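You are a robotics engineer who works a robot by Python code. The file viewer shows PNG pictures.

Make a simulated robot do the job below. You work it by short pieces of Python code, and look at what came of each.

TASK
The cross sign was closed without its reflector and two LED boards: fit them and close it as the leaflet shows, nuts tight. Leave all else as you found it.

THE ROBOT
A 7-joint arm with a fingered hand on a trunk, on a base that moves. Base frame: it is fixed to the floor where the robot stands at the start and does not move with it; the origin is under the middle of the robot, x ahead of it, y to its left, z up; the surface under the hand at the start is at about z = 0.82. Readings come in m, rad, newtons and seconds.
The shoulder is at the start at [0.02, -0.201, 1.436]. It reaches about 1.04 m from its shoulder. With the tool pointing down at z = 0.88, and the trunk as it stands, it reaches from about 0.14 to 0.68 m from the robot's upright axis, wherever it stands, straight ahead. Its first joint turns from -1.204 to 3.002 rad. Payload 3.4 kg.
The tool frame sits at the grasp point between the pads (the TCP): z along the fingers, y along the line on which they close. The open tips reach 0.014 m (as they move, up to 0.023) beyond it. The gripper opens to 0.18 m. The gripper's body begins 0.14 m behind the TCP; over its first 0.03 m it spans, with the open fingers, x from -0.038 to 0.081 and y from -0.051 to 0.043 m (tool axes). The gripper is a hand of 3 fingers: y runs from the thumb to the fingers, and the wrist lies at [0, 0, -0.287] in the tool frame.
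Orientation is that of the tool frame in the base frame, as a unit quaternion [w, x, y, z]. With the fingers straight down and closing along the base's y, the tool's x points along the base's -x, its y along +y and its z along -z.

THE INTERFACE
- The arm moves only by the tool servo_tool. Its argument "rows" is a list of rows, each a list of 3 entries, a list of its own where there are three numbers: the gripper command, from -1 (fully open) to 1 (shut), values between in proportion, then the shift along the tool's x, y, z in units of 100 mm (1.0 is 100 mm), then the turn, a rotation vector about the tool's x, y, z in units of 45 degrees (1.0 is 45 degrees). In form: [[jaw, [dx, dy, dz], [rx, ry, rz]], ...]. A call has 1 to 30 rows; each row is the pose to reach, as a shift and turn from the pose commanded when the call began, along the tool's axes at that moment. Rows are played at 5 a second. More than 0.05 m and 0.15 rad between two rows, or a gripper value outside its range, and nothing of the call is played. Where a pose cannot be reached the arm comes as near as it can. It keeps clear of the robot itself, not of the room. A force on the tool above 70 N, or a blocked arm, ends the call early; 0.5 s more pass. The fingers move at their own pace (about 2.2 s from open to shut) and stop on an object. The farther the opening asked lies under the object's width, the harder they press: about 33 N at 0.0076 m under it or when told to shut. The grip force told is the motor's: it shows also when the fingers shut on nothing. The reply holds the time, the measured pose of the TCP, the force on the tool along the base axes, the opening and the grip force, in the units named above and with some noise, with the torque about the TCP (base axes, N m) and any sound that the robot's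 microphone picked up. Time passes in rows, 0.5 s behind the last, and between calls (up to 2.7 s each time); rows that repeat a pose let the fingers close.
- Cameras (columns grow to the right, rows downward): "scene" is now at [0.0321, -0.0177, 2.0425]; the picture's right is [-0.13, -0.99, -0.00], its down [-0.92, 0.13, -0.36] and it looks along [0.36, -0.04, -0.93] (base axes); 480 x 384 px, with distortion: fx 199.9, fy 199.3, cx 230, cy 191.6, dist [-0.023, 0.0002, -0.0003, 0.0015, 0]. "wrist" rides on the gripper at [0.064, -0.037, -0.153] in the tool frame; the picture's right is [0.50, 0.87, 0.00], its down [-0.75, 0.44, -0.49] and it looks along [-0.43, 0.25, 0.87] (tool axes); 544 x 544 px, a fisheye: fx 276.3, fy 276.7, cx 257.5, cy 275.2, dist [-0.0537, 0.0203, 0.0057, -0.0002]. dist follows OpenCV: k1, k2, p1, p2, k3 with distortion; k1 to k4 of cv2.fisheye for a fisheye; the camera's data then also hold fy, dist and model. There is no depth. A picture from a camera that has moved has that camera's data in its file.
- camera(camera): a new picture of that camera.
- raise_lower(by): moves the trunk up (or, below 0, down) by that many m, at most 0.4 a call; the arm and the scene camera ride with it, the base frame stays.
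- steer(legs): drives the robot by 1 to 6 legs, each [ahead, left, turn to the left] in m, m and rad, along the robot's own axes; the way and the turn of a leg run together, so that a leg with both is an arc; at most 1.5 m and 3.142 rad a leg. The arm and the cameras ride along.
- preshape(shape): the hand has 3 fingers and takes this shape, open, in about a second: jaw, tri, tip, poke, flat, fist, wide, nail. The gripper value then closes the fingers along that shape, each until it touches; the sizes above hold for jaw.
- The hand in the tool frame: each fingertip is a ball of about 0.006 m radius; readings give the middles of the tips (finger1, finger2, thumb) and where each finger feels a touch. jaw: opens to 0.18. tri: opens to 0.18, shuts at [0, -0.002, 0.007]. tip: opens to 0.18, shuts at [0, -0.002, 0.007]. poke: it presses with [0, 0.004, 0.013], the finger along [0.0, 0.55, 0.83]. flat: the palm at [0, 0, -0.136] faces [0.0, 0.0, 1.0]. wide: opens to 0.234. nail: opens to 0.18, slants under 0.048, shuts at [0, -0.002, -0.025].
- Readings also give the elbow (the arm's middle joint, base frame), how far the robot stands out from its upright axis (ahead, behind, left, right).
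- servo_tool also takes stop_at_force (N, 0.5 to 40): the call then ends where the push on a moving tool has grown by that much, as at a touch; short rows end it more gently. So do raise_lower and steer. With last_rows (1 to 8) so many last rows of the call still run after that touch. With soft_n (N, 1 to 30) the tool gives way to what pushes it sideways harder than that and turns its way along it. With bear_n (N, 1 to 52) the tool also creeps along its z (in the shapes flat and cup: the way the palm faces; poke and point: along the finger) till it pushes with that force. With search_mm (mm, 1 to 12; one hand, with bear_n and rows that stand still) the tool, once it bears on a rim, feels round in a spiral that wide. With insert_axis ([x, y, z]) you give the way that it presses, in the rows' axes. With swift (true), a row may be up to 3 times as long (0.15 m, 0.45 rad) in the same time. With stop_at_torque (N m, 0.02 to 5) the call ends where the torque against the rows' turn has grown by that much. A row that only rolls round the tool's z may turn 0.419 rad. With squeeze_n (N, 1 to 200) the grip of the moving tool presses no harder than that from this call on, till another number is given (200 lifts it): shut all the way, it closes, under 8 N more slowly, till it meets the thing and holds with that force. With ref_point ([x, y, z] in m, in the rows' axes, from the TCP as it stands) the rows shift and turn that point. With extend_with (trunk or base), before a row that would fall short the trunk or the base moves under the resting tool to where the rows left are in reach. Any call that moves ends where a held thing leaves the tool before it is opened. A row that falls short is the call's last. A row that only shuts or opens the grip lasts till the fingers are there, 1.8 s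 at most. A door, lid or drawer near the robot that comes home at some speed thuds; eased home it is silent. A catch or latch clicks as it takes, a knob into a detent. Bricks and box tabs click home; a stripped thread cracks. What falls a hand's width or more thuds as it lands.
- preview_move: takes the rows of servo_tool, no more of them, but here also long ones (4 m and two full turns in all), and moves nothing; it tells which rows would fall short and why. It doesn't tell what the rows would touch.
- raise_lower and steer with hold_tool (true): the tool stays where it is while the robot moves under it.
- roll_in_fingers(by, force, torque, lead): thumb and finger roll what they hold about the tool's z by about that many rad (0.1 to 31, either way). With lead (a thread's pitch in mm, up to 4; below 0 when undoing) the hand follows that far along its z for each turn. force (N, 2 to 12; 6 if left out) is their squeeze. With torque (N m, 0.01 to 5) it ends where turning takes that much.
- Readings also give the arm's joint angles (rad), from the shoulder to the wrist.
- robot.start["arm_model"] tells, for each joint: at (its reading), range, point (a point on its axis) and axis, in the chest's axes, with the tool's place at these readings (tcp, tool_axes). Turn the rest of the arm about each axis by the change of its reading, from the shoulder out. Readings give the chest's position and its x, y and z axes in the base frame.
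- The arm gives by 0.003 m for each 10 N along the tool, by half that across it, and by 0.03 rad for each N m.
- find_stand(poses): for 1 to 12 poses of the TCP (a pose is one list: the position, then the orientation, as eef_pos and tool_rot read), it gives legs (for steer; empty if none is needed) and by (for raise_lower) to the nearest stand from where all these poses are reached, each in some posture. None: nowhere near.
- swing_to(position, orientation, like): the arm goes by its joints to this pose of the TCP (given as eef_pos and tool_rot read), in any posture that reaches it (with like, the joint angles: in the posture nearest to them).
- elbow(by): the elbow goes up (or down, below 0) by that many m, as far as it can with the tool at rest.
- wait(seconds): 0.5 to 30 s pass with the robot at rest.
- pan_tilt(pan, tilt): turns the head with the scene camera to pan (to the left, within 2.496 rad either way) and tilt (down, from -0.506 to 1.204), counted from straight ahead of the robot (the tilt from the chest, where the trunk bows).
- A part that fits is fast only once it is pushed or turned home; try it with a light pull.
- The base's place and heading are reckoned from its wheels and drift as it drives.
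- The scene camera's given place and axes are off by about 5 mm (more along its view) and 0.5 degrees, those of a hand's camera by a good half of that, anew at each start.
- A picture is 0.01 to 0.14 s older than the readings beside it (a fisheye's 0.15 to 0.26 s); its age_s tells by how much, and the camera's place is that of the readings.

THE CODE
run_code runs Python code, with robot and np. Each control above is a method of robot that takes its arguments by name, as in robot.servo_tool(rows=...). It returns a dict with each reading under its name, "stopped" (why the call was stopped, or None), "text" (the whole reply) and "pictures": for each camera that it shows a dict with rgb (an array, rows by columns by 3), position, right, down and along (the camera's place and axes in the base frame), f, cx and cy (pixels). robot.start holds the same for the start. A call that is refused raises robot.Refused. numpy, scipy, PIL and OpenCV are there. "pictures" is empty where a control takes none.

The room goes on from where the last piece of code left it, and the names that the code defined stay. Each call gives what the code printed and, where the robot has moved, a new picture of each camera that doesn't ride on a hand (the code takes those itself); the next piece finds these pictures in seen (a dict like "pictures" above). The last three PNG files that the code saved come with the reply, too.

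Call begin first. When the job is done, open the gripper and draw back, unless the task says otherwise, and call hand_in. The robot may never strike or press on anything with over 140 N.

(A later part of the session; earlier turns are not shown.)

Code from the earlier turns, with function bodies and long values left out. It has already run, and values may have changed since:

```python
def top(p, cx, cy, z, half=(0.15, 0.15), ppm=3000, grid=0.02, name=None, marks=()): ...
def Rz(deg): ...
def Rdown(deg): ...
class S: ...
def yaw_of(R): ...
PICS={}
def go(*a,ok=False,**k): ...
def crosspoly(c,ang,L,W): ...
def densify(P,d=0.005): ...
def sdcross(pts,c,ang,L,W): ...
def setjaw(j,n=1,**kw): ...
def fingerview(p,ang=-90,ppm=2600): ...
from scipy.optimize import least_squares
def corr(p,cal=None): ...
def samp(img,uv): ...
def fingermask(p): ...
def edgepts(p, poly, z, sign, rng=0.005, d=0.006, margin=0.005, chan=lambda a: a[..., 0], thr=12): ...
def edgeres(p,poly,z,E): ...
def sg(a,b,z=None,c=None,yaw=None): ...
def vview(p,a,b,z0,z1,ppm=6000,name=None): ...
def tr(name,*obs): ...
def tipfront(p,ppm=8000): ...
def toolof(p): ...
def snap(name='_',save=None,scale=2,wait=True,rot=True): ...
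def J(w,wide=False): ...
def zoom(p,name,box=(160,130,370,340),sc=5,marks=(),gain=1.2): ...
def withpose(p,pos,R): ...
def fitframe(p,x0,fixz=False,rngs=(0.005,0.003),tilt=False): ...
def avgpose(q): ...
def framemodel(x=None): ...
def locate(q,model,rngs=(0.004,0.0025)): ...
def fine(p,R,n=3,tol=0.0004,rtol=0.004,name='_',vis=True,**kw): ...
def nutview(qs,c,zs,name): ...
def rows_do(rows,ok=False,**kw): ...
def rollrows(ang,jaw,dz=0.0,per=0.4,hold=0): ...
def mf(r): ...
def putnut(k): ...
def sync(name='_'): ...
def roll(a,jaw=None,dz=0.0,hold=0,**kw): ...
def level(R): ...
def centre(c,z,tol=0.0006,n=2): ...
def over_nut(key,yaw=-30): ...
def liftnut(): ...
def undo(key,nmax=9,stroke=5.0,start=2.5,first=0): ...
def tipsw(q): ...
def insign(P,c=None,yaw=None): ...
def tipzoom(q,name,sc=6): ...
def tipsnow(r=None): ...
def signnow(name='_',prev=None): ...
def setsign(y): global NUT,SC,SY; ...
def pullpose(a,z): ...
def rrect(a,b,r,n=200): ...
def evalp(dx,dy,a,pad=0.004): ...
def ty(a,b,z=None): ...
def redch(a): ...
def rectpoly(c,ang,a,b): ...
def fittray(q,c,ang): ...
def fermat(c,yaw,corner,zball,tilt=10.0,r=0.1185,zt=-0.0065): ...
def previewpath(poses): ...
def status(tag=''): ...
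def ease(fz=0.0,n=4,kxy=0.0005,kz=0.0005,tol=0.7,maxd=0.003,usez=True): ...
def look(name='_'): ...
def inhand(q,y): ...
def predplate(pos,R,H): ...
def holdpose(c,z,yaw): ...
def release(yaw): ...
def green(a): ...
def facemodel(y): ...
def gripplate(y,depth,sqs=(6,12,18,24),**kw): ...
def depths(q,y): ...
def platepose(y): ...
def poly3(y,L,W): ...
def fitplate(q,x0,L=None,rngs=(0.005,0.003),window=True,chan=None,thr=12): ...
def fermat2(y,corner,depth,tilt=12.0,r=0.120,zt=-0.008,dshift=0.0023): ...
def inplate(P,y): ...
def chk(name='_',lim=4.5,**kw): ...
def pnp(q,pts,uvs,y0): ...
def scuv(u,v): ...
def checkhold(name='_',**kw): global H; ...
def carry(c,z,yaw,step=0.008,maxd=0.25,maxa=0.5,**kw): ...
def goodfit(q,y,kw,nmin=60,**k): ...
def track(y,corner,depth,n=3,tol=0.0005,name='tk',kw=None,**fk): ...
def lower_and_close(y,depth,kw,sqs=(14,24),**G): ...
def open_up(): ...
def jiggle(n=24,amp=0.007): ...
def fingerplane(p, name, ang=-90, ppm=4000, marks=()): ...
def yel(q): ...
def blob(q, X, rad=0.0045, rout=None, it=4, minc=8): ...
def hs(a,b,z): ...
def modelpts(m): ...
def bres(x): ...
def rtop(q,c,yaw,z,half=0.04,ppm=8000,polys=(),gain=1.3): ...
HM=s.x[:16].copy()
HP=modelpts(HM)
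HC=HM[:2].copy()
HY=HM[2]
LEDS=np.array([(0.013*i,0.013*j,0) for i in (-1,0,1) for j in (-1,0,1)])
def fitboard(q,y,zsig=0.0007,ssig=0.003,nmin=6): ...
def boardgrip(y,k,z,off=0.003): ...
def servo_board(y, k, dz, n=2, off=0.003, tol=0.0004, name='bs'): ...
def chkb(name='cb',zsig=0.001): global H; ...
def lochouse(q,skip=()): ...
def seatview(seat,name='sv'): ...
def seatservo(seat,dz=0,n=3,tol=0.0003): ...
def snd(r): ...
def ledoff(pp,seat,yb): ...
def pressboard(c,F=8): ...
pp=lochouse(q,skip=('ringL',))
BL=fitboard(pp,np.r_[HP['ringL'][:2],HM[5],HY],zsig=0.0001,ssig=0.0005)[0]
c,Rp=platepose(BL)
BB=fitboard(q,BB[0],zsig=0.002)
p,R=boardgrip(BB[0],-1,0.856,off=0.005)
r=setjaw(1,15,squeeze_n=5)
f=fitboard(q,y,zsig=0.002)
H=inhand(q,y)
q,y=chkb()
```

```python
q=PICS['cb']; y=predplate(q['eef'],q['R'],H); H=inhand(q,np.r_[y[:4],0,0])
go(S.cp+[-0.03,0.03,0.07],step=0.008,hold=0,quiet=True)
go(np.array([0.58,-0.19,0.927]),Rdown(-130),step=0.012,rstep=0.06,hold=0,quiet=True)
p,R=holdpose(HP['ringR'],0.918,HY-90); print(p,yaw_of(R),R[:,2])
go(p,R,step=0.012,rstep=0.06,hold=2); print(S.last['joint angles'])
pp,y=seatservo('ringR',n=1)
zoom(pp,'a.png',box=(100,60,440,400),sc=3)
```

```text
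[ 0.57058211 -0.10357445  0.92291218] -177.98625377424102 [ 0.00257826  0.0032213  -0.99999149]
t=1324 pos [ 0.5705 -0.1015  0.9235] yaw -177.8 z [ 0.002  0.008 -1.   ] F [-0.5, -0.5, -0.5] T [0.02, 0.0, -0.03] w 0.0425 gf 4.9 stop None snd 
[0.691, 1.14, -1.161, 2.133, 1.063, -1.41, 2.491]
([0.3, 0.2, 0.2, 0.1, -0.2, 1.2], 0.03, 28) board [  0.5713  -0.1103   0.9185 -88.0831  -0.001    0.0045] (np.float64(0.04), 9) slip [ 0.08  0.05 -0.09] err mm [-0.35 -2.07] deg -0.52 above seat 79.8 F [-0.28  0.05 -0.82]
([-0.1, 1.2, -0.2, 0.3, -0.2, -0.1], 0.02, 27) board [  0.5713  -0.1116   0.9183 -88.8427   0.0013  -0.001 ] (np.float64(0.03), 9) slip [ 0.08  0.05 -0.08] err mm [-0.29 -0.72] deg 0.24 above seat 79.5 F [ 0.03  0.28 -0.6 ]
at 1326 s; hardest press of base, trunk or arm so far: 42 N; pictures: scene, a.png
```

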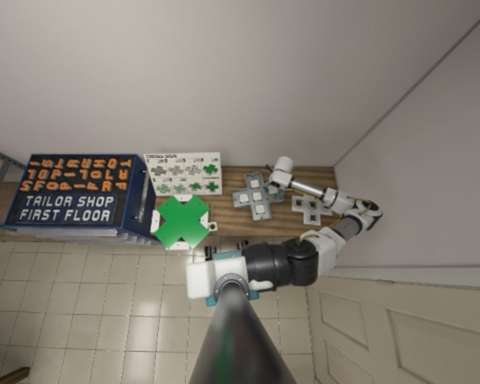

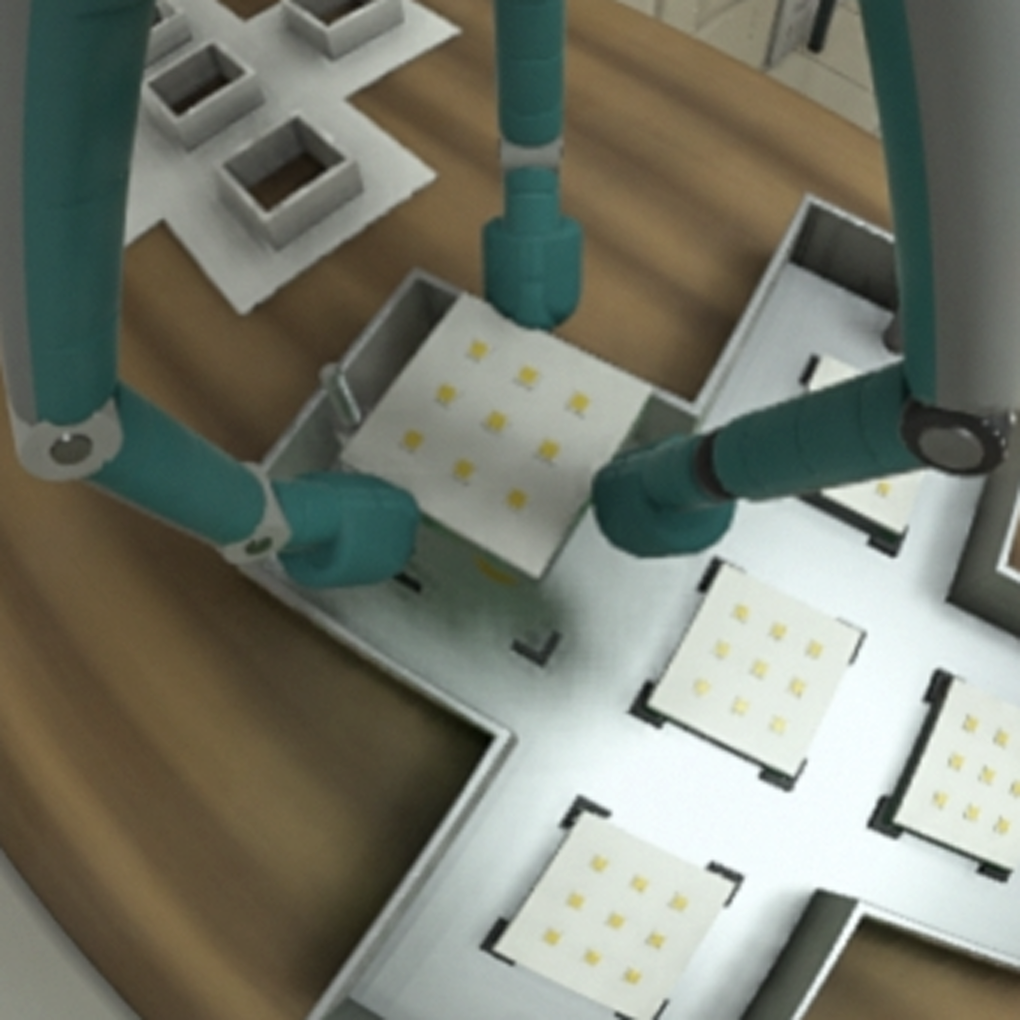

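```python
go(S.cp+[-0.0002,-0.0005,-0.05],step=0.005,stop_at_force=2.5,hold=1)
pp,y=seatservo('ringR',n=1,tol=0.0006)
go(S.cp+[0,0,-(y[2]-HM[5]-0.007)],step=0.003,stop_at_force=2.5,hold=1)
pp,y=seatservo('ringR',n=3); e=HP['ringR'][:2]-y[:2]
for i in range(10):
    dz=0 if np.linalg.norm(e)>0.0006 else -0.001
    go(S.cp+np.r_[e*0.6,dz],step=0.001,hold=2,quiet=True)
    pp,y,e,ey=seatview('ringR'); print('   ',S.last.get('touch'),S.last['width'],S.last['gripper_force'])
    if np.linalg.norm(mf(S.last))>2.5 or y[2]-HM[5]<0.002: break
zoom(pp,'a.png',box=(140,100,400,360),sc=4)
```

```text
t=1328 pos [ 0.5689 -0.104   0.8722] yaw -178.5 z [ 0.002  0.002 -1.   ] F [0.0, 0.0, -1.3] T [0.0, 0.0, -0.01] w 0.0429 gf 5.4 stop None snd 
([0.1, 0.1, 1.0, 0.7, 0.5, 0.6], 0.03, 28) board [  0.57    -0.1129   0.8685 -88.6306   0.0016   0.0001] (np.float64(0.06), 9) slip [ 0.05 -0.36 -0.12] err mm [1.04 0.54] deg 0.03 above seat 29.7 F [ 0.31 -0.28 -0.58]
([0.0, 0.9, 0.6, 1.8, 0.4, 0.1], 0.03, 28) board [  0.5712  -0.1118   0.8681 -88.6062   0.0014   0.0006] (np.float64(0.07), 9) slip [ 0.04 -0.36 -0.13] err mm [-0.23 -0.59] deg 0.01 above seat 29.3 F [ 0.31 -0.14 -0.45]
t=1332 pos [ 0.5717 -0.1044  0.849 ] yaw -178.5 z [ 0.004  0.002 -1.   ] F [0.0, -0.2, -0.1] T [0.0, 0.01, 0.01] w 0.0429 gf 4.9 stop None snd 
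([-0.7, 0.1, 1.1, 0.6, 0.4, 0.7], 0.03, 27) board [  0.5716  -0.1127   0.8454 -88.6364   0.0014   0.0009] (np.float64(0.06), 9) slip [ 0.05 -0.38 -0.13] err mm [-0.59  0.4 ] deg 0.04 above seat 6.6 F [ 0.11 -0.03 -0.2 ]
([0.2, 1.1, 1.4, 0.6, 0.0, -0.4], 0.02, 27) board [  0.5708  -0.1125   0.8459 -88.625    0.0011   0.0009] (np.float64(0.07), 9) slip [ 0.05 -0.39 -0.14] err mm [0.23 0.2 ] deg 0.02 above seat 7.2 F [-0.03 -0.13 -0.62]
([0.2, 1.2, 1.1, 0.8, -0.1, -0.2], 0.02, 27) board [  0.5708  -0.1123   0.8456 -88.6363   0.0013   0.0009] (np.float64(0.07), 9) slip [ 0.05 -0.38 -0.13] err mm [ 0.17 -0.06] deg 0.04 above seat 6.9 F [-0.46  0.08 -0.52]
([-0.1, 1.6, 0.3, 0.5, 0.1, 0.3], 0.03, 27) board [  0.5717  -0.1123   0.8447 -88.5925   0.001    0.0009] (np.float64(0.07), 9) slip [ 0.04 -0.39 -0.16] err mm [-0.7  -0.02] deg -0.01 above seat 6.0 F [ 0.08  0.12 -0.26]
    [[0.0252, 0.0169, 0.0077], [-0.0251, 0.018, 0.0073], [0.0002, -0.0163, 0.0071]] 0.0429 4.6
([-0.0, 1.6, 0.3, 0.6, -0.0, 0.2], 0.03, 27) board [  0.572   -0.1123   0.8449 -88.7518   0.0005   0.0003] (np.float64(0.04), 9) slip [ 0.28 -0.28  0.03] err mm [-0.96 -0.09] deg 0.15 above seat 6.2 F [ 0.04 -0.13 -0.19]
    [[0.0251, 0.0173, 0.007], [-0.0252, 0.0173, 0.0068], [0.0003, -0.0156, 0.0072]] 0.0432 5.0
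([-0.0, 1.6, 0.3, 0.5, 0.1, 0.2], 0.02, 27) board [  0.5719  -0.1123   0.8449 -88.6288   0.0006   0.0003] (np.float64(0.04), 9) slip [ 0.24 -0.3   0.02] err mm [-0.91 -0.06] deg 0.03 above seat 6.2 F [ 0.27  0.07 -0.42]
    [[0.0258, 0.0172, 0.0073], [-0.0253, 0.0165, 0.0069], [0.0, -0.0172, 0.0058]] 0.0427 5.0
([-0.3, 0.4, 0.4, 1.4, 0.2, 0.5], 0.02, 27) board [  0.5709  -0.1118   0.8455 -88.6895   0.0006   0.0001] (np.float64(0.04), 9) slip [ 0.23 -0.12  0.03] err mm [ 0.06 -0.52] deg 0.09 above seat 6.7 F [ 0.    0.16 -0.56]
    [[0.0243, 0.0168, 0.0082], [-0.0253, 0.0173, 0.0075], [-0.0002, -0.0165, 0.0073]] 0.0434 5.3
([-0.7, -0.1, 0.0, 0.5, -0.2, 0.8], 0.02, 27) board [  0.5705  -0.1117   0.8437 -88.7027   0.0003  -0.    ] (np.float64(0.04), 9) slip [ 0.23 -0.11  0.03] err mm [ 0.53 -0.6 ] deg 0.1 above seat 5.0 F [-0.05 -0.19 -0.25]
    [[0.0253, 0.0171, 0.0072], [-0.0255, 0.017, 0.0076], [-0.0002, -0.0168, 0.0078]] 0.0434 4.8
([-0.6, -0.1, 0.1, 0.5, -0.5, 0.8], 0.02, 27) board [  0.5705  -0.1117   0.8438 -88.6965   0.0007   0.0001] (np.float64(0.04), 9) slip [ 0.23 -0.11  0.04] err mm [ 0.49 -0.62] deg 0.1 above seat 5.1 F [-0.37 -0.16 -0.51]
    [[0.0249, 0.0168, 0.0067], [-0.0251, 0.0162, 0.0075], [-0.0006, -0.0165, 0.0069]] 0.0434 4.9
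([0.2, 0.9, 0.6, 1.0, 0.3, 0.6], 0.03, 27) board [  0.5715  -0.1128   0.8444 -88.6966   0.0008   0.0002] (np.float64(0.04), 9) slip [ 0.25 -0.1   0.07] err mm [-0.51  0.45] deg 0.1 above seat 5.6 F [-0.46  0.04 -0.24]
    [[0.0244, 0.0169, 0.0063], [-0.025, 0.0161, 0.0067], [0.0, -0.0159, 0.0067]] 0.0434 5.2
([-0.1, 0.9, 0.9, 0.9, -0.4, 0.2], 0.03, 27) board [  0.5706  -0.1124   0.8445 -88.7214   0.0004   0.0003] (np.float64(0.04), 9) slip [ 0.24 -0.1   0.05] err mm [0.35 0.1 ] deg 0.12 above seat 5.7 F [ 0.24  0.28 -0.47]
    [[0.0248, 0.0174, 0.0065], [-0.0255, 0.0167, 0.0073], [-0.0004, -0.0159, 0.0079]] 0.0434 5.2
([-0.7, 1.0, 0.5, 1.1, -0.1, 0.2], 0.03, 27) board [  0.5707  -0.1124   0.8428 -88.1491   0.0005   0.    ] (np.float64(0.05), 9) slip [ 0.22 -0.29 -0.11] err mm [0.26 0.04] deg -0.45 above seat 4.1 F [-0.27 -0.07 -0.96]
    [[0.0251, 0.0173, 0.0071], [-0.0246, 0.0174, 0.0063], [0.0004, -0.0158, 0.0065]] 0.0434 5.1
([1.1, 1.3, 0.5, 1.4, -0.1, 0.1], 0.03, 27) board [  0.5712  -0.1132   0.8417 -88.8312   0.0025   0.0002] (np.float64(0.04), 9) slip [ 0.03 -0.15 -0.13] err mm [-0.21  0.83] deg 0.23 above seat 2.9 F [-0.52 -0.37  0.55]
    [[0.0277, 0.0179, 0.0043], [-0.0249, 0.0176, 0.007], [0.0002, -0.0161, 0.0062]] 0.0434 5.3
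at 1349 s; hardest press of base, trunk or arm so far: 42 N; pictures: scene, a.png
```

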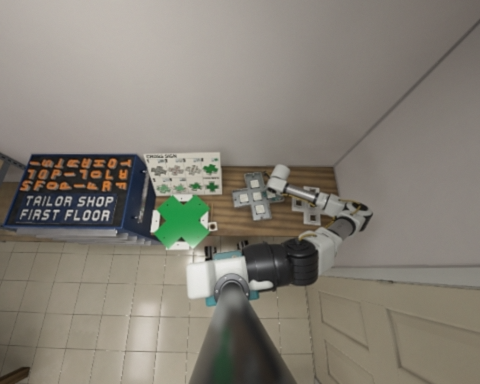

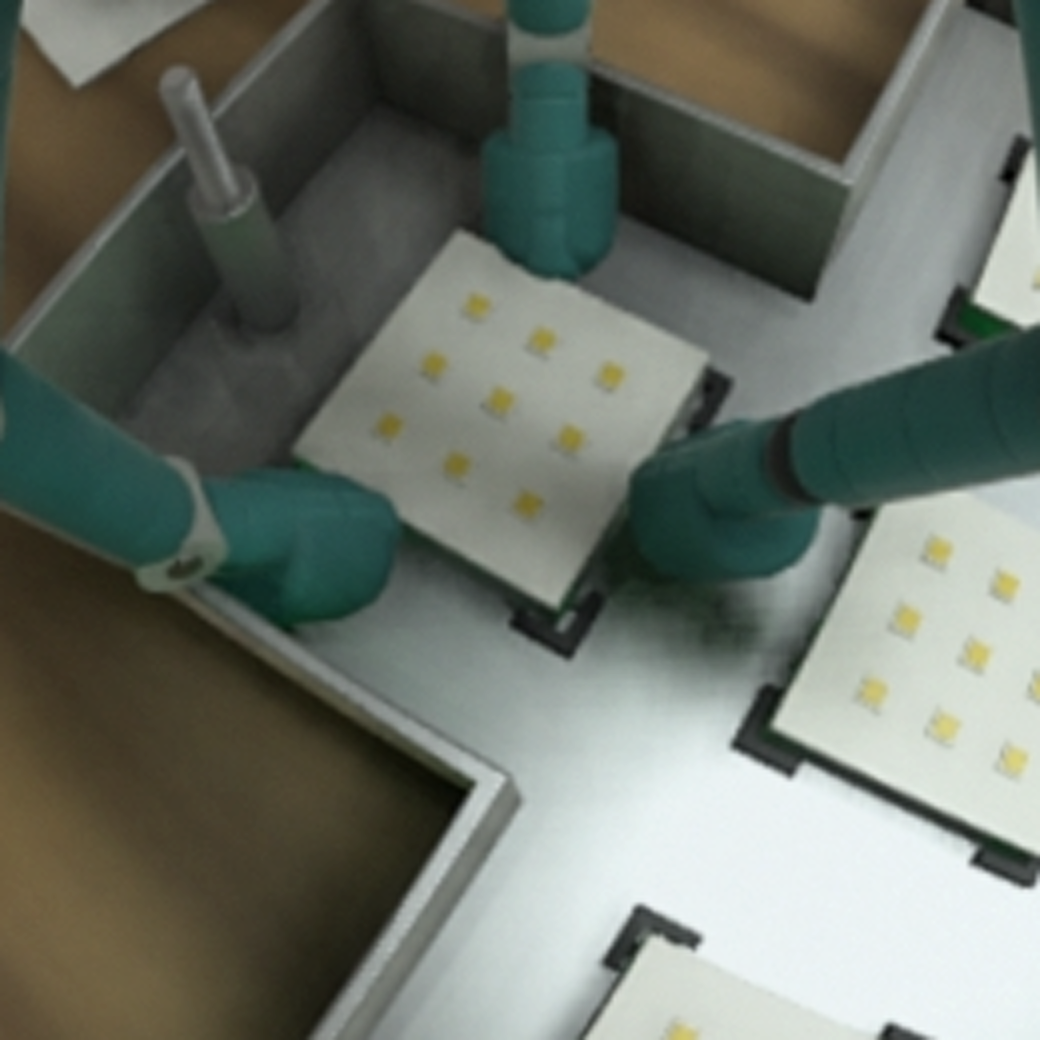

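```python
go(S.cp+[0,0.0009,-0.0003],step=0.001,hold=2,quiet=True)
pp,y,e,ey=seatview('ringR')
r=setjaw(J(0.059),4); status('open')
r=go(S.cp+[0,-0.002,0.028],step=0.002,hold=1,stop_at_force=8)
q=look('b12'); pp=lochouse(q,skip=('ringR',)); f=fitboard(pp,np.r_[HP['ringR'][:2],HM[5]+0.001,HY],zsig=0.003,ssig=0.05); print(f,(f[0][:3]-np.r_[HP['ringR'][:2],HM[5]])*1000)
zoom(pp,'a.png',box=(140,100,400,360),sc=4)
```

```text
([1.1, 1.3, 0.4, 1.0, -0.1, -0.1], 0.03, 27) board [  0.5712  -0.1131   0.8416 -88.7497   0.0027  -0.0003] (np.float64(0.05), 9) slip [ 0.09 -0.16 -0.07] err mm [-0.22  0.76] deg 0.15 above seat 2.9 F [-0.66  0.05  0.83]
open w 0.0626 gf 0.0 F [-0.92  0.94  2.88] T [-0.2, -0.05, -0.06] 
    tips [[0.0322, 0.0199, 0.0081], [-0.0312, 0.0207, 0.0062], [0.0007, -0.036, 0.0061]] 
    touch [[0.0525, 0.0286, -0.0131], [-0.0522, 0.0291, -0.0148], None]
t=1356 pos [ 0.5703 -0.1056  0.8745] yaw -178.5 z [ 0.004  0.002 -1.   ] F [0.0, 0.3, 0.4] T [-0.04, -0.02, 0.01] w 0.0597 gf 0.1 stop None snd 
(array([ 0.57121426, -0.11385262,  0.84070446,  1.21497426,  0.00911596, -0.07387404]), np.float64(0.03), 9) [ 0.21535112 -1.50358506  1.97416977]
at 1357 s; hardest press of base, trunk or arm so far: 42 N; pictures: scene, a.png
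```

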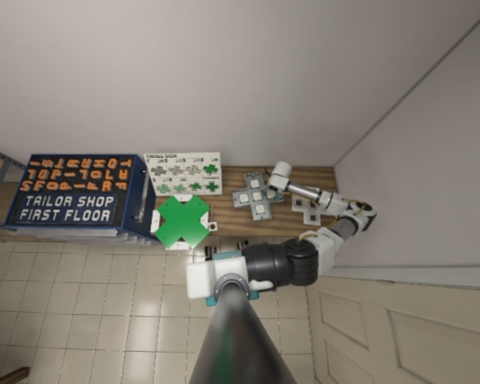

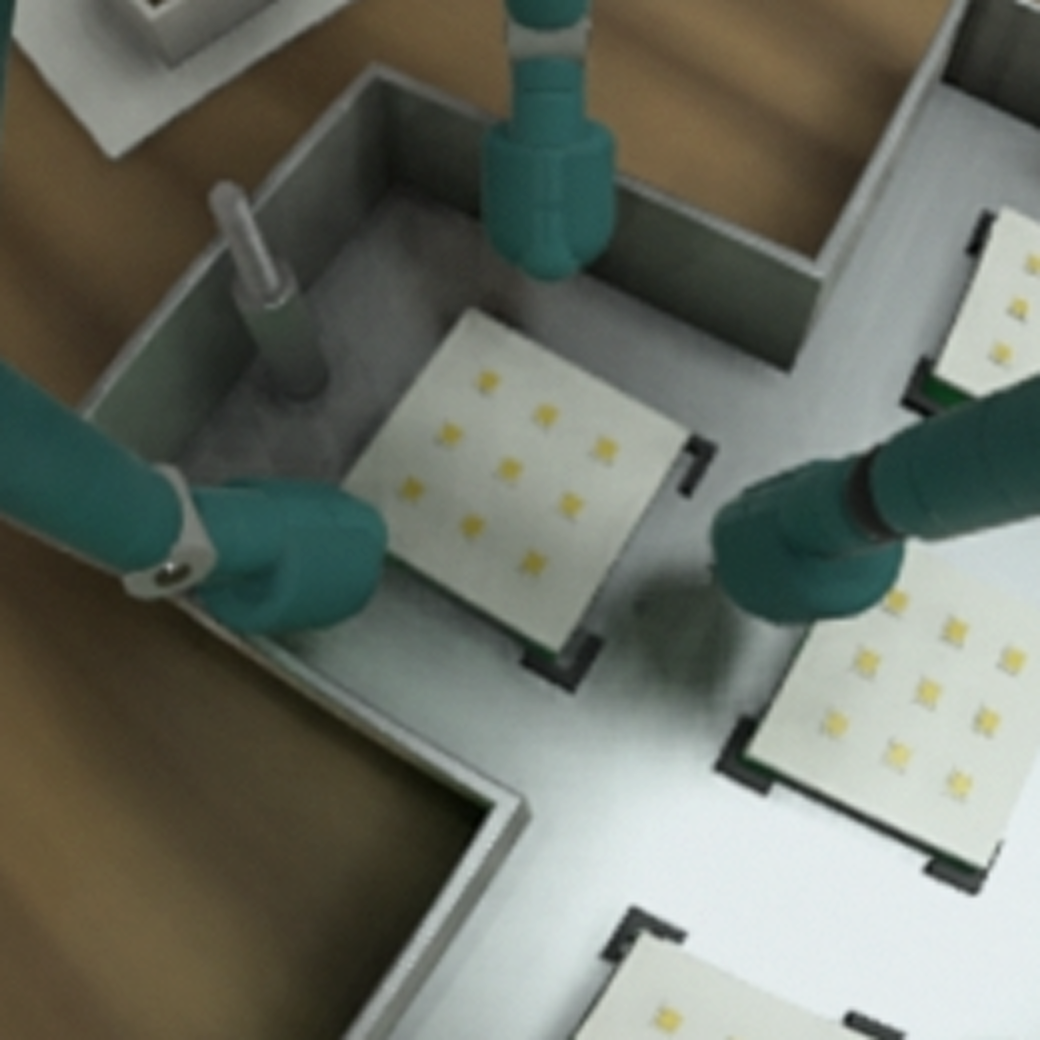

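```python
yb=f[0].copy()
setjaw(J(0.016),5)
go(np.r_[S.cp[:2]+(yb[:2]-pp['eef'][:2]),0.860],step=0.003,stop_at_force=2,hold=1)
r=go(S.cp+[0,0,-0.008],step=0.001,stop_at_force=2,ok=True,hold=1); print(r.get('touch'))
go(S.cp+[0,0,-0.001],step=0.001,hold=3,quiet=True); print(mf(S.last),S.last.get('touch'),S.last['eef_pos'])
had=False
for i in range(9):
    r=go(S.cp+[0,0.0009,-0.0002 if mf(S.last)[2]<3 else 0],step=0.001,hold=3,quiet=True); F=mf(r); print(F,r.get('touch'),r['eef_pos'],snd(r))
    had=had or F[2]>1.5
    if np.linalg.norm(F)>7 or (had and F[2]<0.6) or F[1]<-2.5: break
go(S.cp+[0,-0.003,0.025],step=0.005,hold=0,quiet=True); setjaw(J(0.06),5)
q=look('b13'); pp=lochouse(q,skip=('ringR',)); f=fitboard(pp,np.r_[HP['ringR'][:2],HM[5],HY],zsig=0.003,ssig=0.05); print(f,(f[0][:3]-np.r_[HP['ringR'][:2],HM[5]])*1000)
zoom(pp,'a.png',box=(140,100,400,360),sc=4)
```

```text
t=1360 pos [ 0.5689 -0.1146  0.8606] yaw -178.5 z [ 0.004  0.002 -1.   ] F [-0.3, 0.4, -0.3] T [-0.01, 0.02, -0.05] w 0.0149 gf 0.0 stop None snd 
t=1363 pos [ 0.5731 -0.1149  0.8537] yaw -178.5 z [ 0.004  0.002 -1.   ] F [-0.1, 0.4, 1.3] T [-0.02, -0.01, 0.02] w 0.0152 gf 0.1 stop stopped in row 8: the force on the tool changed by as much as was asked; the commanded pose now lies on the row's line, as far along as the tool got snd 
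[[0.0097, 0.0102, 0.0154], [-0.0095, 0.0096, 0.015], None]
[0.52 0.16 0.9 ] [[0.01, 0.0102, 0.0149], None, None] [0.5712, -0.1145, 0.854]
[ 0.13 -0.56  0.75] [[0.0104, 0.0102, 0.0134], [-0.0108, 0.0107, 0.0145], None] [0.5718, -0.114, 0.8544] []
[-0.65 -0.64  1.66] None [0.5714, -0.1134, 0.8532] []
[0.31 0.35 0.2 ] None [0.5701, -0.1102, 0.8541] []
(array([ 0.57154001, -0.11235998,  0.83833399,  1.36619019,  0.00552521,  0.00789635]), np.float64(0.03), 9) [ 0.54109642 -0.01094353 -0.39629894]
at 1371 s; hardest press of base, trunk or arm so far: 42 N; pictures: scene, a.png
```

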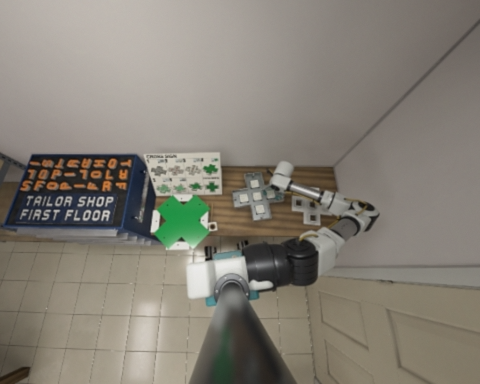

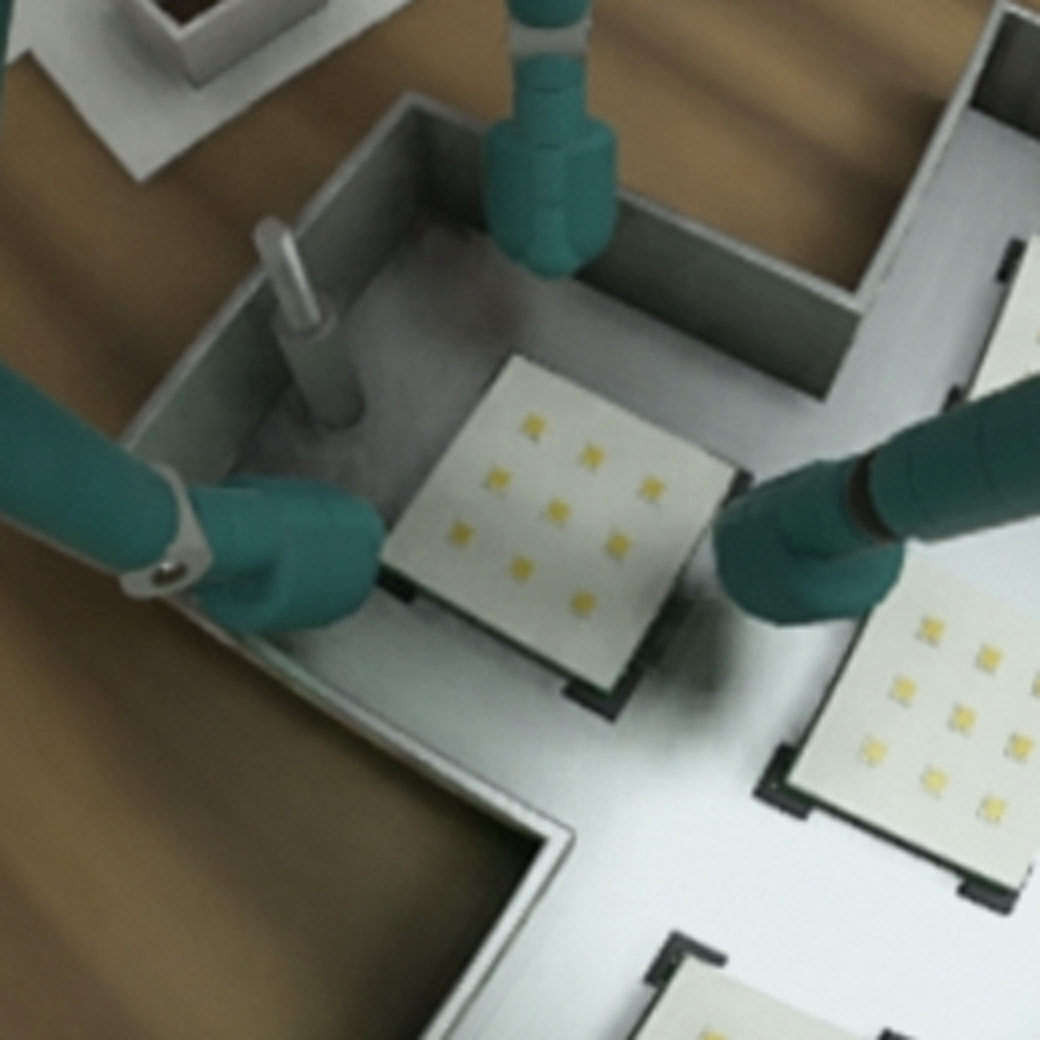

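```python
pressboard(HP['ringR']); setjaw(J(0.06),5)
q=look('b14'); pp=lochouse(q,skip=('ringR',)); BR=fitboard(pp,np.r_[HP['ringR'][:2],HM[5],HY],zsig=0.0001,ssig=0.0005)[0]; print(BR,HP['ringR'])
```

```text
t=1377 pos [ 0.5724 -0.1105  0.8522] yaw -178.5 z [ 0.004  0.002 -1.   ] F [-0.2, -0.2, 2.5] T [0.01, 0.03, 0.02] w 0.0157 gf 0.1 stop stopped in row 13: the force on the tool changed by as much as was asked; the commanded pose now lies on the row's line, as far along as the tool got snd 
[[0.0117, 0.0083, 0.0151], [-0.0129, 0.0071, 0.0144], None] ['heard: snap']
[ 0.57104585 -0.11235635  0.83871326  1.30102201  0.00000014  0.00002143] [ 0.57099891 -0.11234904  0.82576813]
at 1382 s; hardest press of base, trunk or arm so far: 42 N; pictures: scene
```

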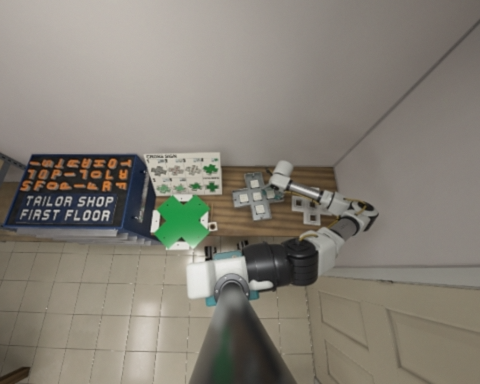

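```python
del HP['ringR']
c,Rp=platepose(BR)
for i,L in enumerate(LEDS): HP['R%d'%i]=c+Rp@L
go(np.r_[S.cp[:2],0.915],step=0.01,hold=0,quiet=True); setjaw(J(0.016),3)
for n,yaw in (('C11',-88.6),('F11',-88.6),('N11',-28.6)):
    go(np.r_[HP[n][:2],0.915],Rdown(yaw),step=0.02,rstep=0.1,hold=1,quiet=True)
    go(np.r_[HP[n][:2],0.875],step=0.008,hold=1,quiet=True,stop_at_force=3)
    pressboard(HP[n]); go(np.r_[S.cp[:2],0.915],step=0.01,hold=0,quiet=True)
setjaw(J(0.07),4)
go(np.array([0.565,-0.03,0.96]),Rdown(-28),step=0.02,hold=2); q=look('b15')
zoom(q,'a.png',box=(60,60,480,480),sc=2.5)
previewpath([(np.array([0.50,-0.25,0.95]),Rdown(-60)),(np.array([0.469,-0.356,0.92]),Rdown(-104)),(np.array([0.469,-0.356,0.84]),Rdown(-104))])
```

```text
t=1396 pos [ 0.5694 -0.0243  0.852 ] yaw -88.7 z [-0.003  0.003 -1.   ] F [0.1, -0.3, 2.2] T [0.0, 0.0, 0.0] w 0.0138 gf 0.1 stop stopped in row 12: the force on the tool changed by as much as was asked; the commanded pose now lies on the row's line, as far along as the tool got snd 
[[0.0109, 0.0079, 0.0153], [-0.0122, 0.0066, 0.0148], [-0.0008, -0.0159, 0.0147]] []
t=1409 pos [ 0.6556 -0.0241  0.8515] yaw -88.4 z [ 0.003 -0.003 -1.   ] F [2.3, 0.7, 3.4] T [0.01, 0.02, 0.0] w 0.0143 gf 0.2 stop stopped in row 13: the force on the tool changed by as much as was asked; the commanded pose now lies on the row's line, as far along as the tool got snd 
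[[0.0146, 0.0059, 0.0145], [-0.0141, 0.0055, 0.0141], [0.0007, -0.0168, 0.0146]] []
t=1423 pos [ 0.4849 -0.0296  0.8518] yaw -28.4 z [ 0.007  0.002 -1.   ] F [-0.2, 2.4, 5.8] T [-0.04, 0.02, -0.02] w 0.0131 gf 0.0 stop stopped in row 13: the force on the tool changed by as much as was asked; the commanded pose now lies on the row's line, as far along as the tool got snd 
[[0.013, 0.0046, 0.0153], [-0.0113, 0.0072, 0.0148], [0.0013, -0.0138, 0.0154]] []
t=1429 pos [ 0.5649 -0.033   0.9573] yaw -28.1 z [-0.    -0.002 -1.   ] F [0.0, 0.0, 0.0] T [-0.01, 0.04, -0.03] w 0.069 gf 0.0 stop None snd 
every row is in reach
fingertips at the last pose, as now bent (base frame): [[0.497, -0.328, 0.83], [0.479, -0.398, 0.832], [0.428, -0.348, 0.831]]
at 1430 s; hardest press of base, trunk or arm so far: 42 N; pictures: scene, a.png
```

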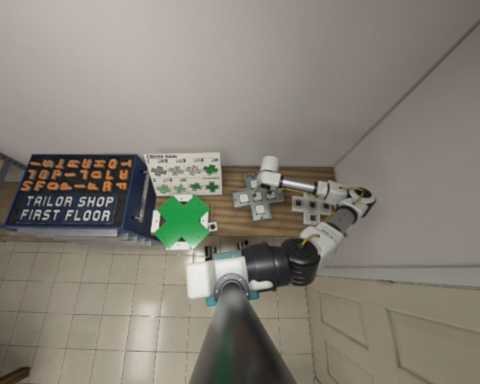

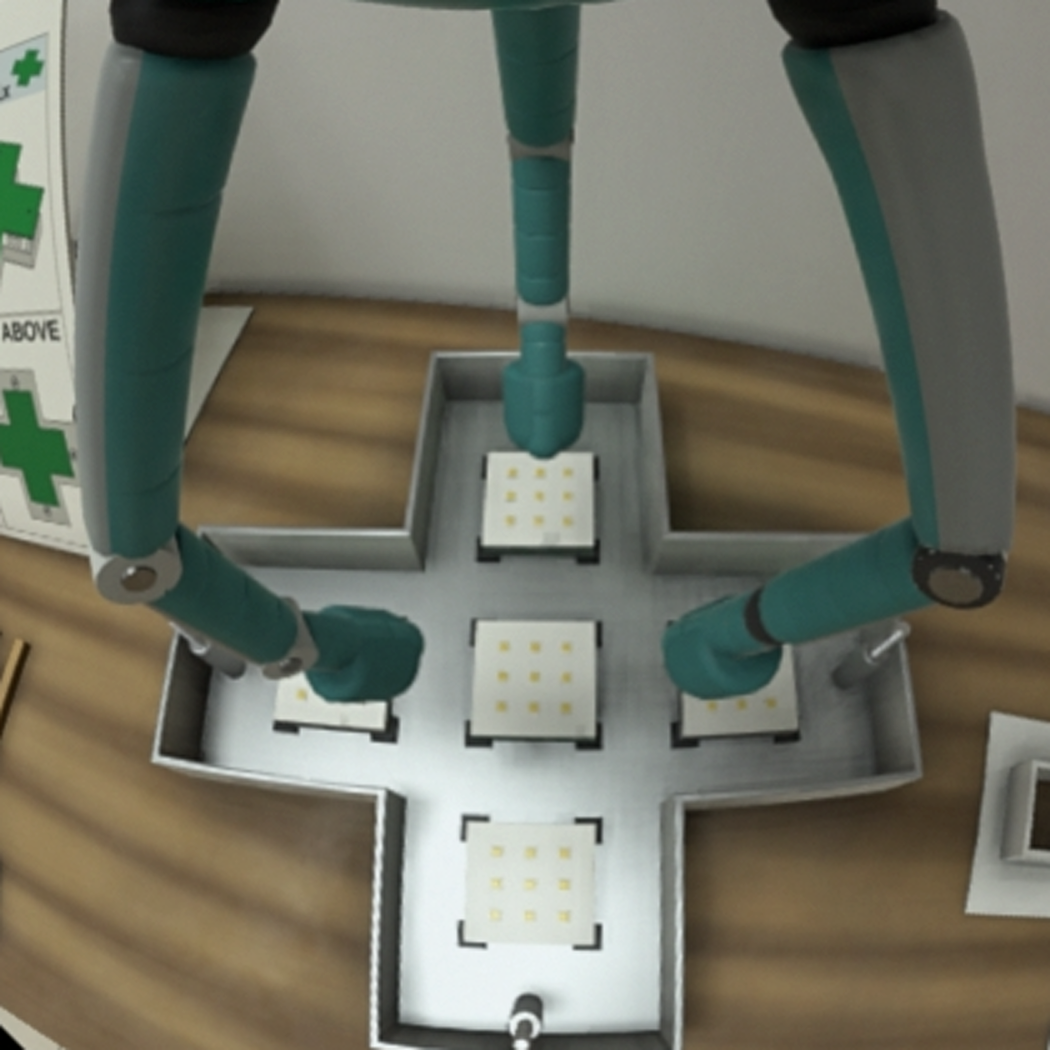

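```python
go(np.array([0.51,-0.25,0.95]),Rdown(-80),step=0.02,rstep=0.1,hold=0,quiet=True); print(S.last['elbow'])
setjaw(-1,4)
go(np.array([0.48,-0.33,0.93]),Rdown(-104),step=0.015,rstep=0.1,hold=2,stop_at_force=5); q=look('rf1'); print(S.last['elbow'],S.last['joint angles'])
go(np.array([0.50,-0.345,0.91]),Rdown(-14),step=0.015,rstep=0.1,hold=2,stop_at_force=5); q=look('rf2'); print(S.last['elbow'],S.last['joint angles'])
zoom(PICS['rf1'],'a.png',box=(0,0,544,544),sc=2)
top(PICS['rf1'],0.469,-0.356,0.8235,half=(0.16,0.16),ppm=3500,grid=0.02,name='b.png')
top(PICS['rf2'],0.469,-0.356,0.84,half=(0.16,0.16),ppm=3500,grid=0.02,name='c.png')
```

```text
[0.2021, -0.3723, 1.3968]
t=1439 pos [ 0.4784 -0.3303  0.927 ] yaw -104.1 z [-0.004 -0.001 -1.   ] F [0.0, 0.3, -0.7] T [0.01, -0.03, 0.01] w 0.1785 gf 0.1 stop None snd 
[0.1715, -0.3783, 1.4184] [0.75, 1.625, -1.375, 2.035, 1.293, -1.009, 0.747]
t=1443 pos [ 0.4989 -0.3466  0.9079] yaw -14.1 z [-0.002  0.002 -1.   ] F [-0.4, -0.5, -0.7] T [-0.01, 0.01, -0.02] w 0.1785 gf 0.0 stop None snd 
[0.1925, -0.3765, 1.4008] [0.698, 1.559, -1.323, 1.922, 1.311, -0.997, -0.878]
at 1444 s; hardest press of base, trunk or arm so far: 42 N; pictures: scene, a.png, b.png, c.png
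```

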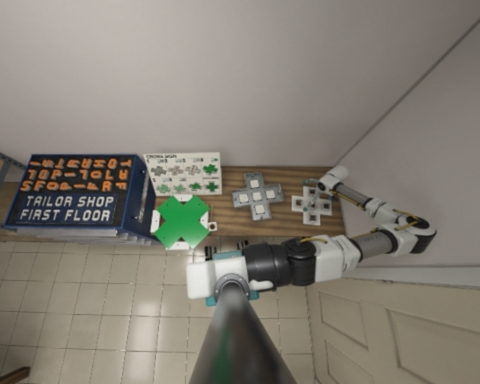

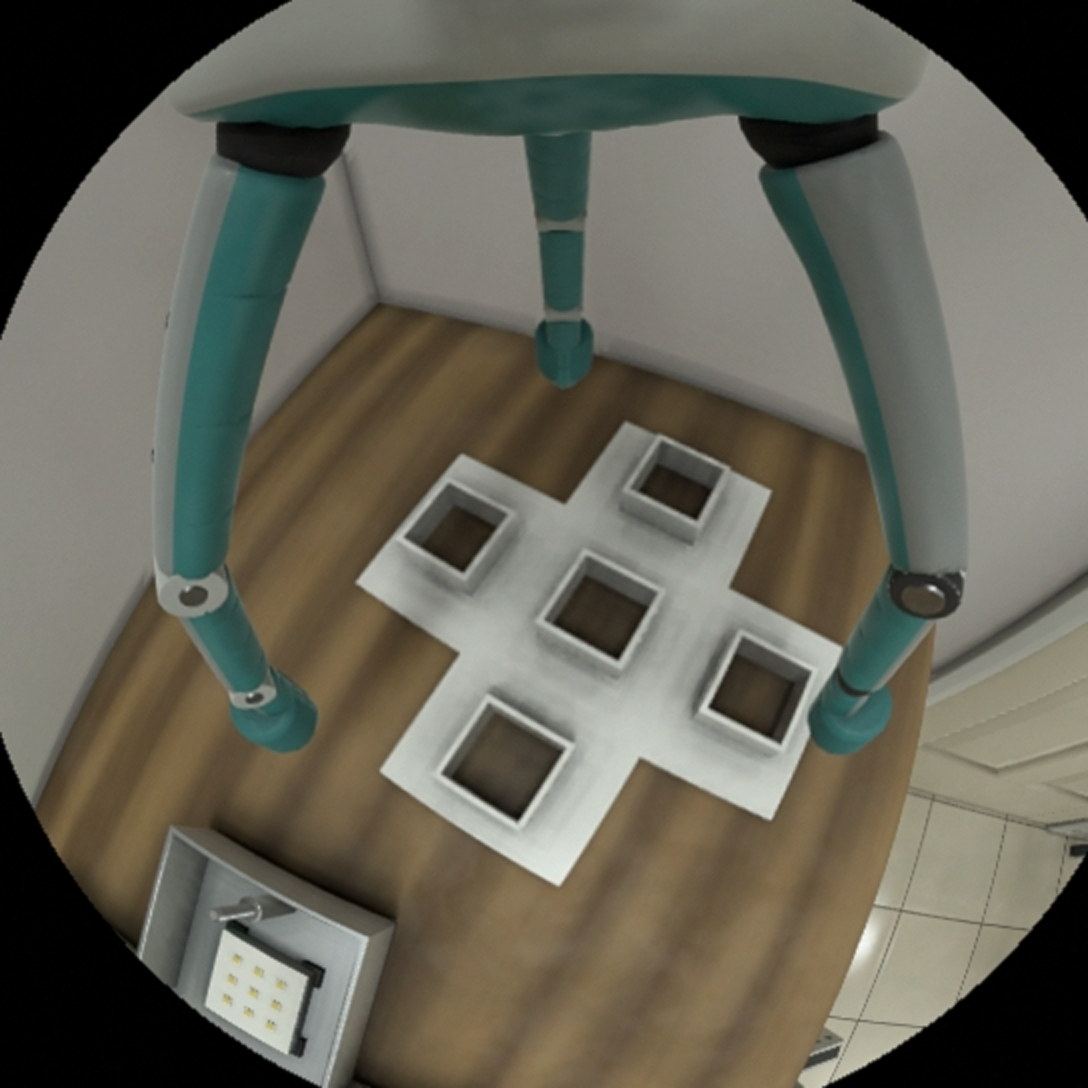

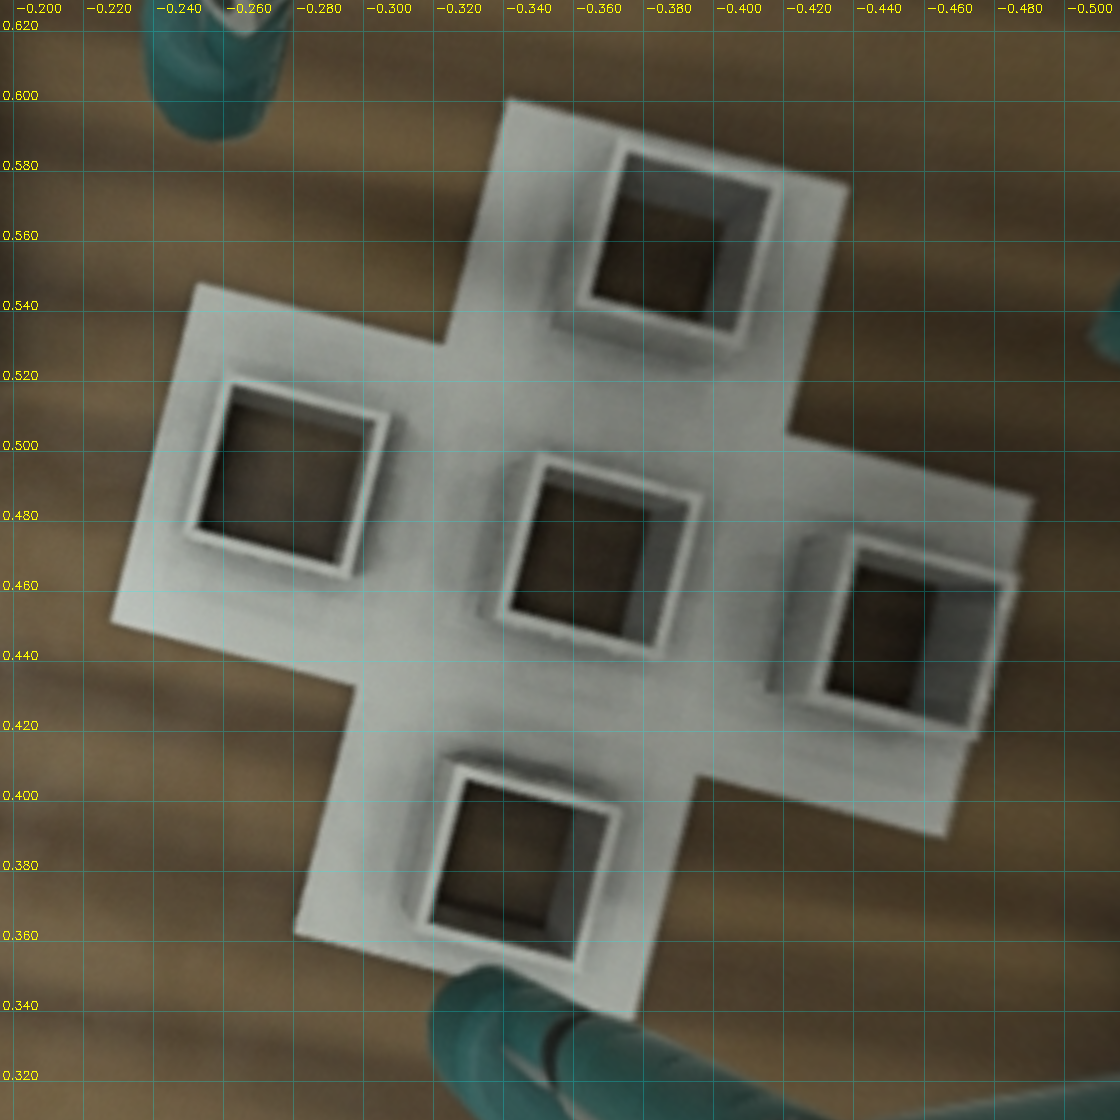

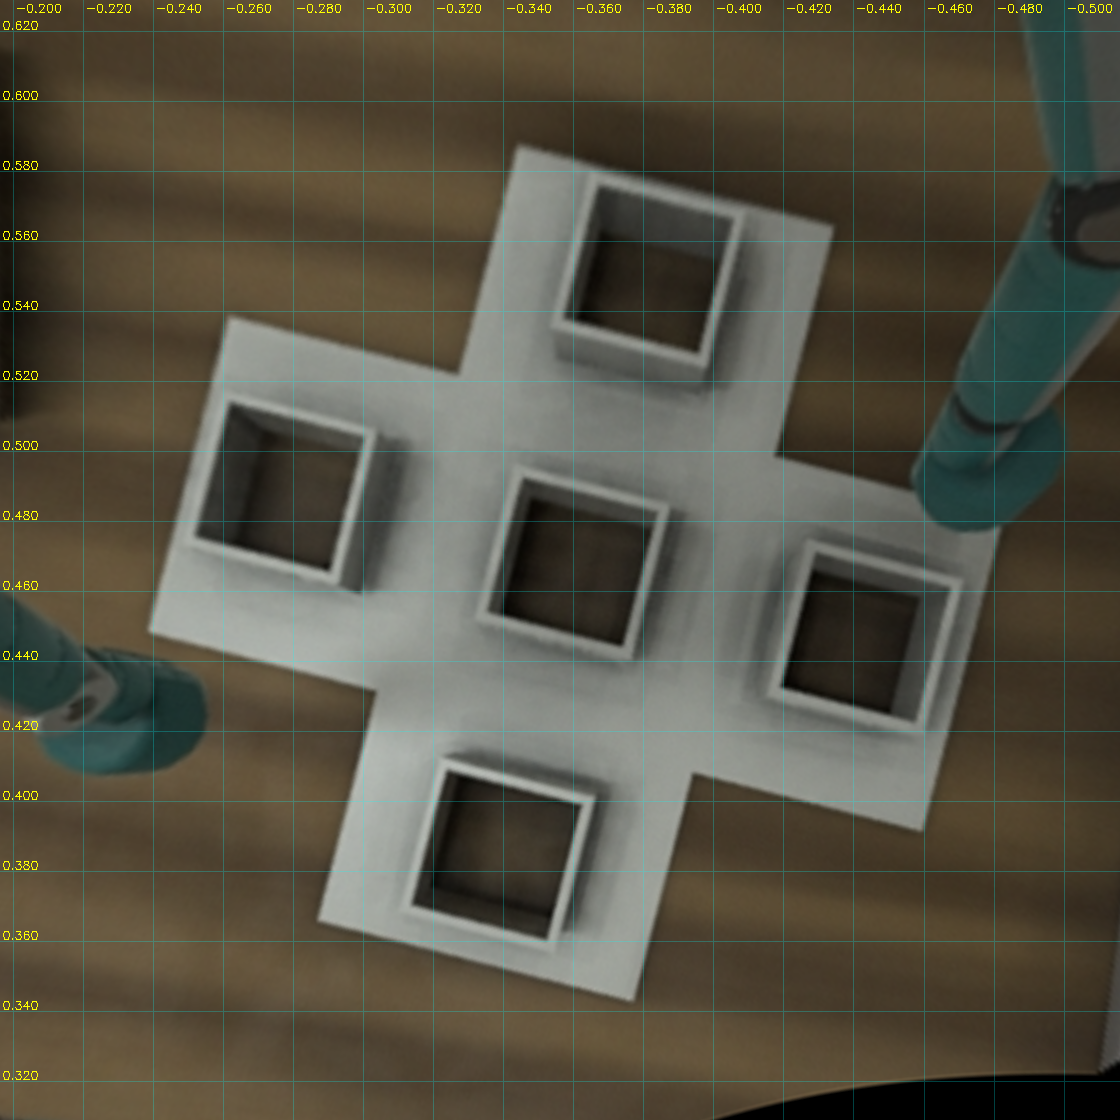

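```python
def collarE(q,c,yaw,z,a,sign,rng=0.0015,which=((0,0),(1,0),(-1,0),(0,1),(0,-1))):
    out=[]
    for w in which:
        cc=np.asarray(c)[:2]+Rz(yaw)[:2,:2]@(np.array(w)*0.0858); out.append((w,edgepts(q,rectpoly(cc,yaw,a,a),z,sign,rng,d=0.004,margin=0.005,thr=10)))
    return out
x=np.array([0.4695,-0.3595,-14,0.245,0.099,0.8235,0.841,0.0195])
for rng in (0.006,0.003,0.002):
    EE=[(PICS[k],edgepts(PICS[k],crosspoly(x[:2],x[2],x[3],x[4]),x[5],1,rng),collarE(PICS[k],x[:2],x[2],x[6],x[7],-1,min(rng,0.003))) for k in ('rf1','rf2')]
    def g(x):
        r=[]
        for q,E,CE in EE:
            r.append(edgeres(q,crosspoly(x[:2],x[2],x[3],x[4]),x[5],E))
            for w,e in CE:
                if e: r.append(edgeres(q,rectpoly(x[:2]+Rz(x[2])[:2,:2]@(np.array(w)*0.0858),x[2],x[7],x[7]),x[6],e))
        return np.concatenate(r)*1000
    s=least_squares(g,x,loss='cauchy',f_scale=0.4,x_scale=[1e-3,1e-3,0.3,1e-3,1e-3,1e-3,1e-3,1e-3]); x=s.x
    print(np.round(x,4),np.median(np.abs(s.fun)),len(s.fun))
RF=x.copy()
```

```text
[  0.4684  -0.3598 -14.4613   0.2482   0.1012   0.8213   0.8415   0.0198] 0.1974551728438304 597
[  0.4684  -0.3597 -14.4604   0.2482   0.1012   0.8214   0.8415   0.0198] 0.1976966262055308 603
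[  0.4684  -0.3598 -14.4614   0.2482   0.1012   0.8214   0.8415   0.0198] 0.20549369450652147 605
at 1444 s; hardest press of base, trunk or arm so far: 42 N; pictures: none, as the robot has not moved
```

```python
x=np.array([HC[0],HC[1],HY,0.311,0.111,0.861])
VV=[lochouse(PICS[k]) for k in ('in1','in2','in3','in4','b15','b14','b9')]
for rng in (0.004,0.002):
    EE=[(q,edgepts(q,crosspoly(x[:2],x[2],x[3],x[4]),x[5],1,rng)) for q in VV]
    s=least_squares(lambda x:np.concatenate([edgeres(q,crosspoly(x[:2],x[2],x[3],x[4]),x[5],E) for q,E in EE])*1000,x,loss='cauchy',f_scale=0.3,x_scale=[1e-3,1e-3,0.3,1e-3,1e-3,1e-3]); x=s.x
    print(np.round(x,4),np.median(np.abs(s.fun)),len(s.fun))
RIM=x.copy(); RIMM=[dict(poly=crosspoly(RIM[:2],RIM[2],RIM[3],RIM[4]),z=RIM[5],sign=1)]
for q in VV[:4]:
    l=locate(PICS[['in1','in2','in3','in4'][VV.index(q)] ] if False else q,RIMM); print(l['fit'],np.round((l['eef']-q['eef'])*1000,2))
```

```text
[ 0.5688 -0.0266  1.3877  0.3085  0.1094  0.8625] 0.223106788402999 842
[ 0.5688 -0.0266  1.3759  0.3085  0.1094  0.8625] 0.2103197076250211 801
Traceback (most recent call last):
  File "code133", line 9, in <module>
    l=locate(PICS[['in1','in2','in3','in4'][VV.index(q)] ] if False else q,RIMM); print(l['fit'],np.round((l['eef']-q['eef'])*1000,2))
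  File "code30", line 8, in locate
    p0,R0=avgpose(q); y=np.zeros(6)
          ~~~~~~~^^^
  File "code30", line 3, in avgpose
    R=Rot.from_matrix([q['R'],q['R_r']]).mean().as_matrix(); return (q['eef']+q['eef_r'])/2,R
                              ~^^^^^^^
KeyError: 'R_r'
at 1444 s; hardest press of base, trunk or arm so far: 42 N; pictures: none, as the robot has not moved
```

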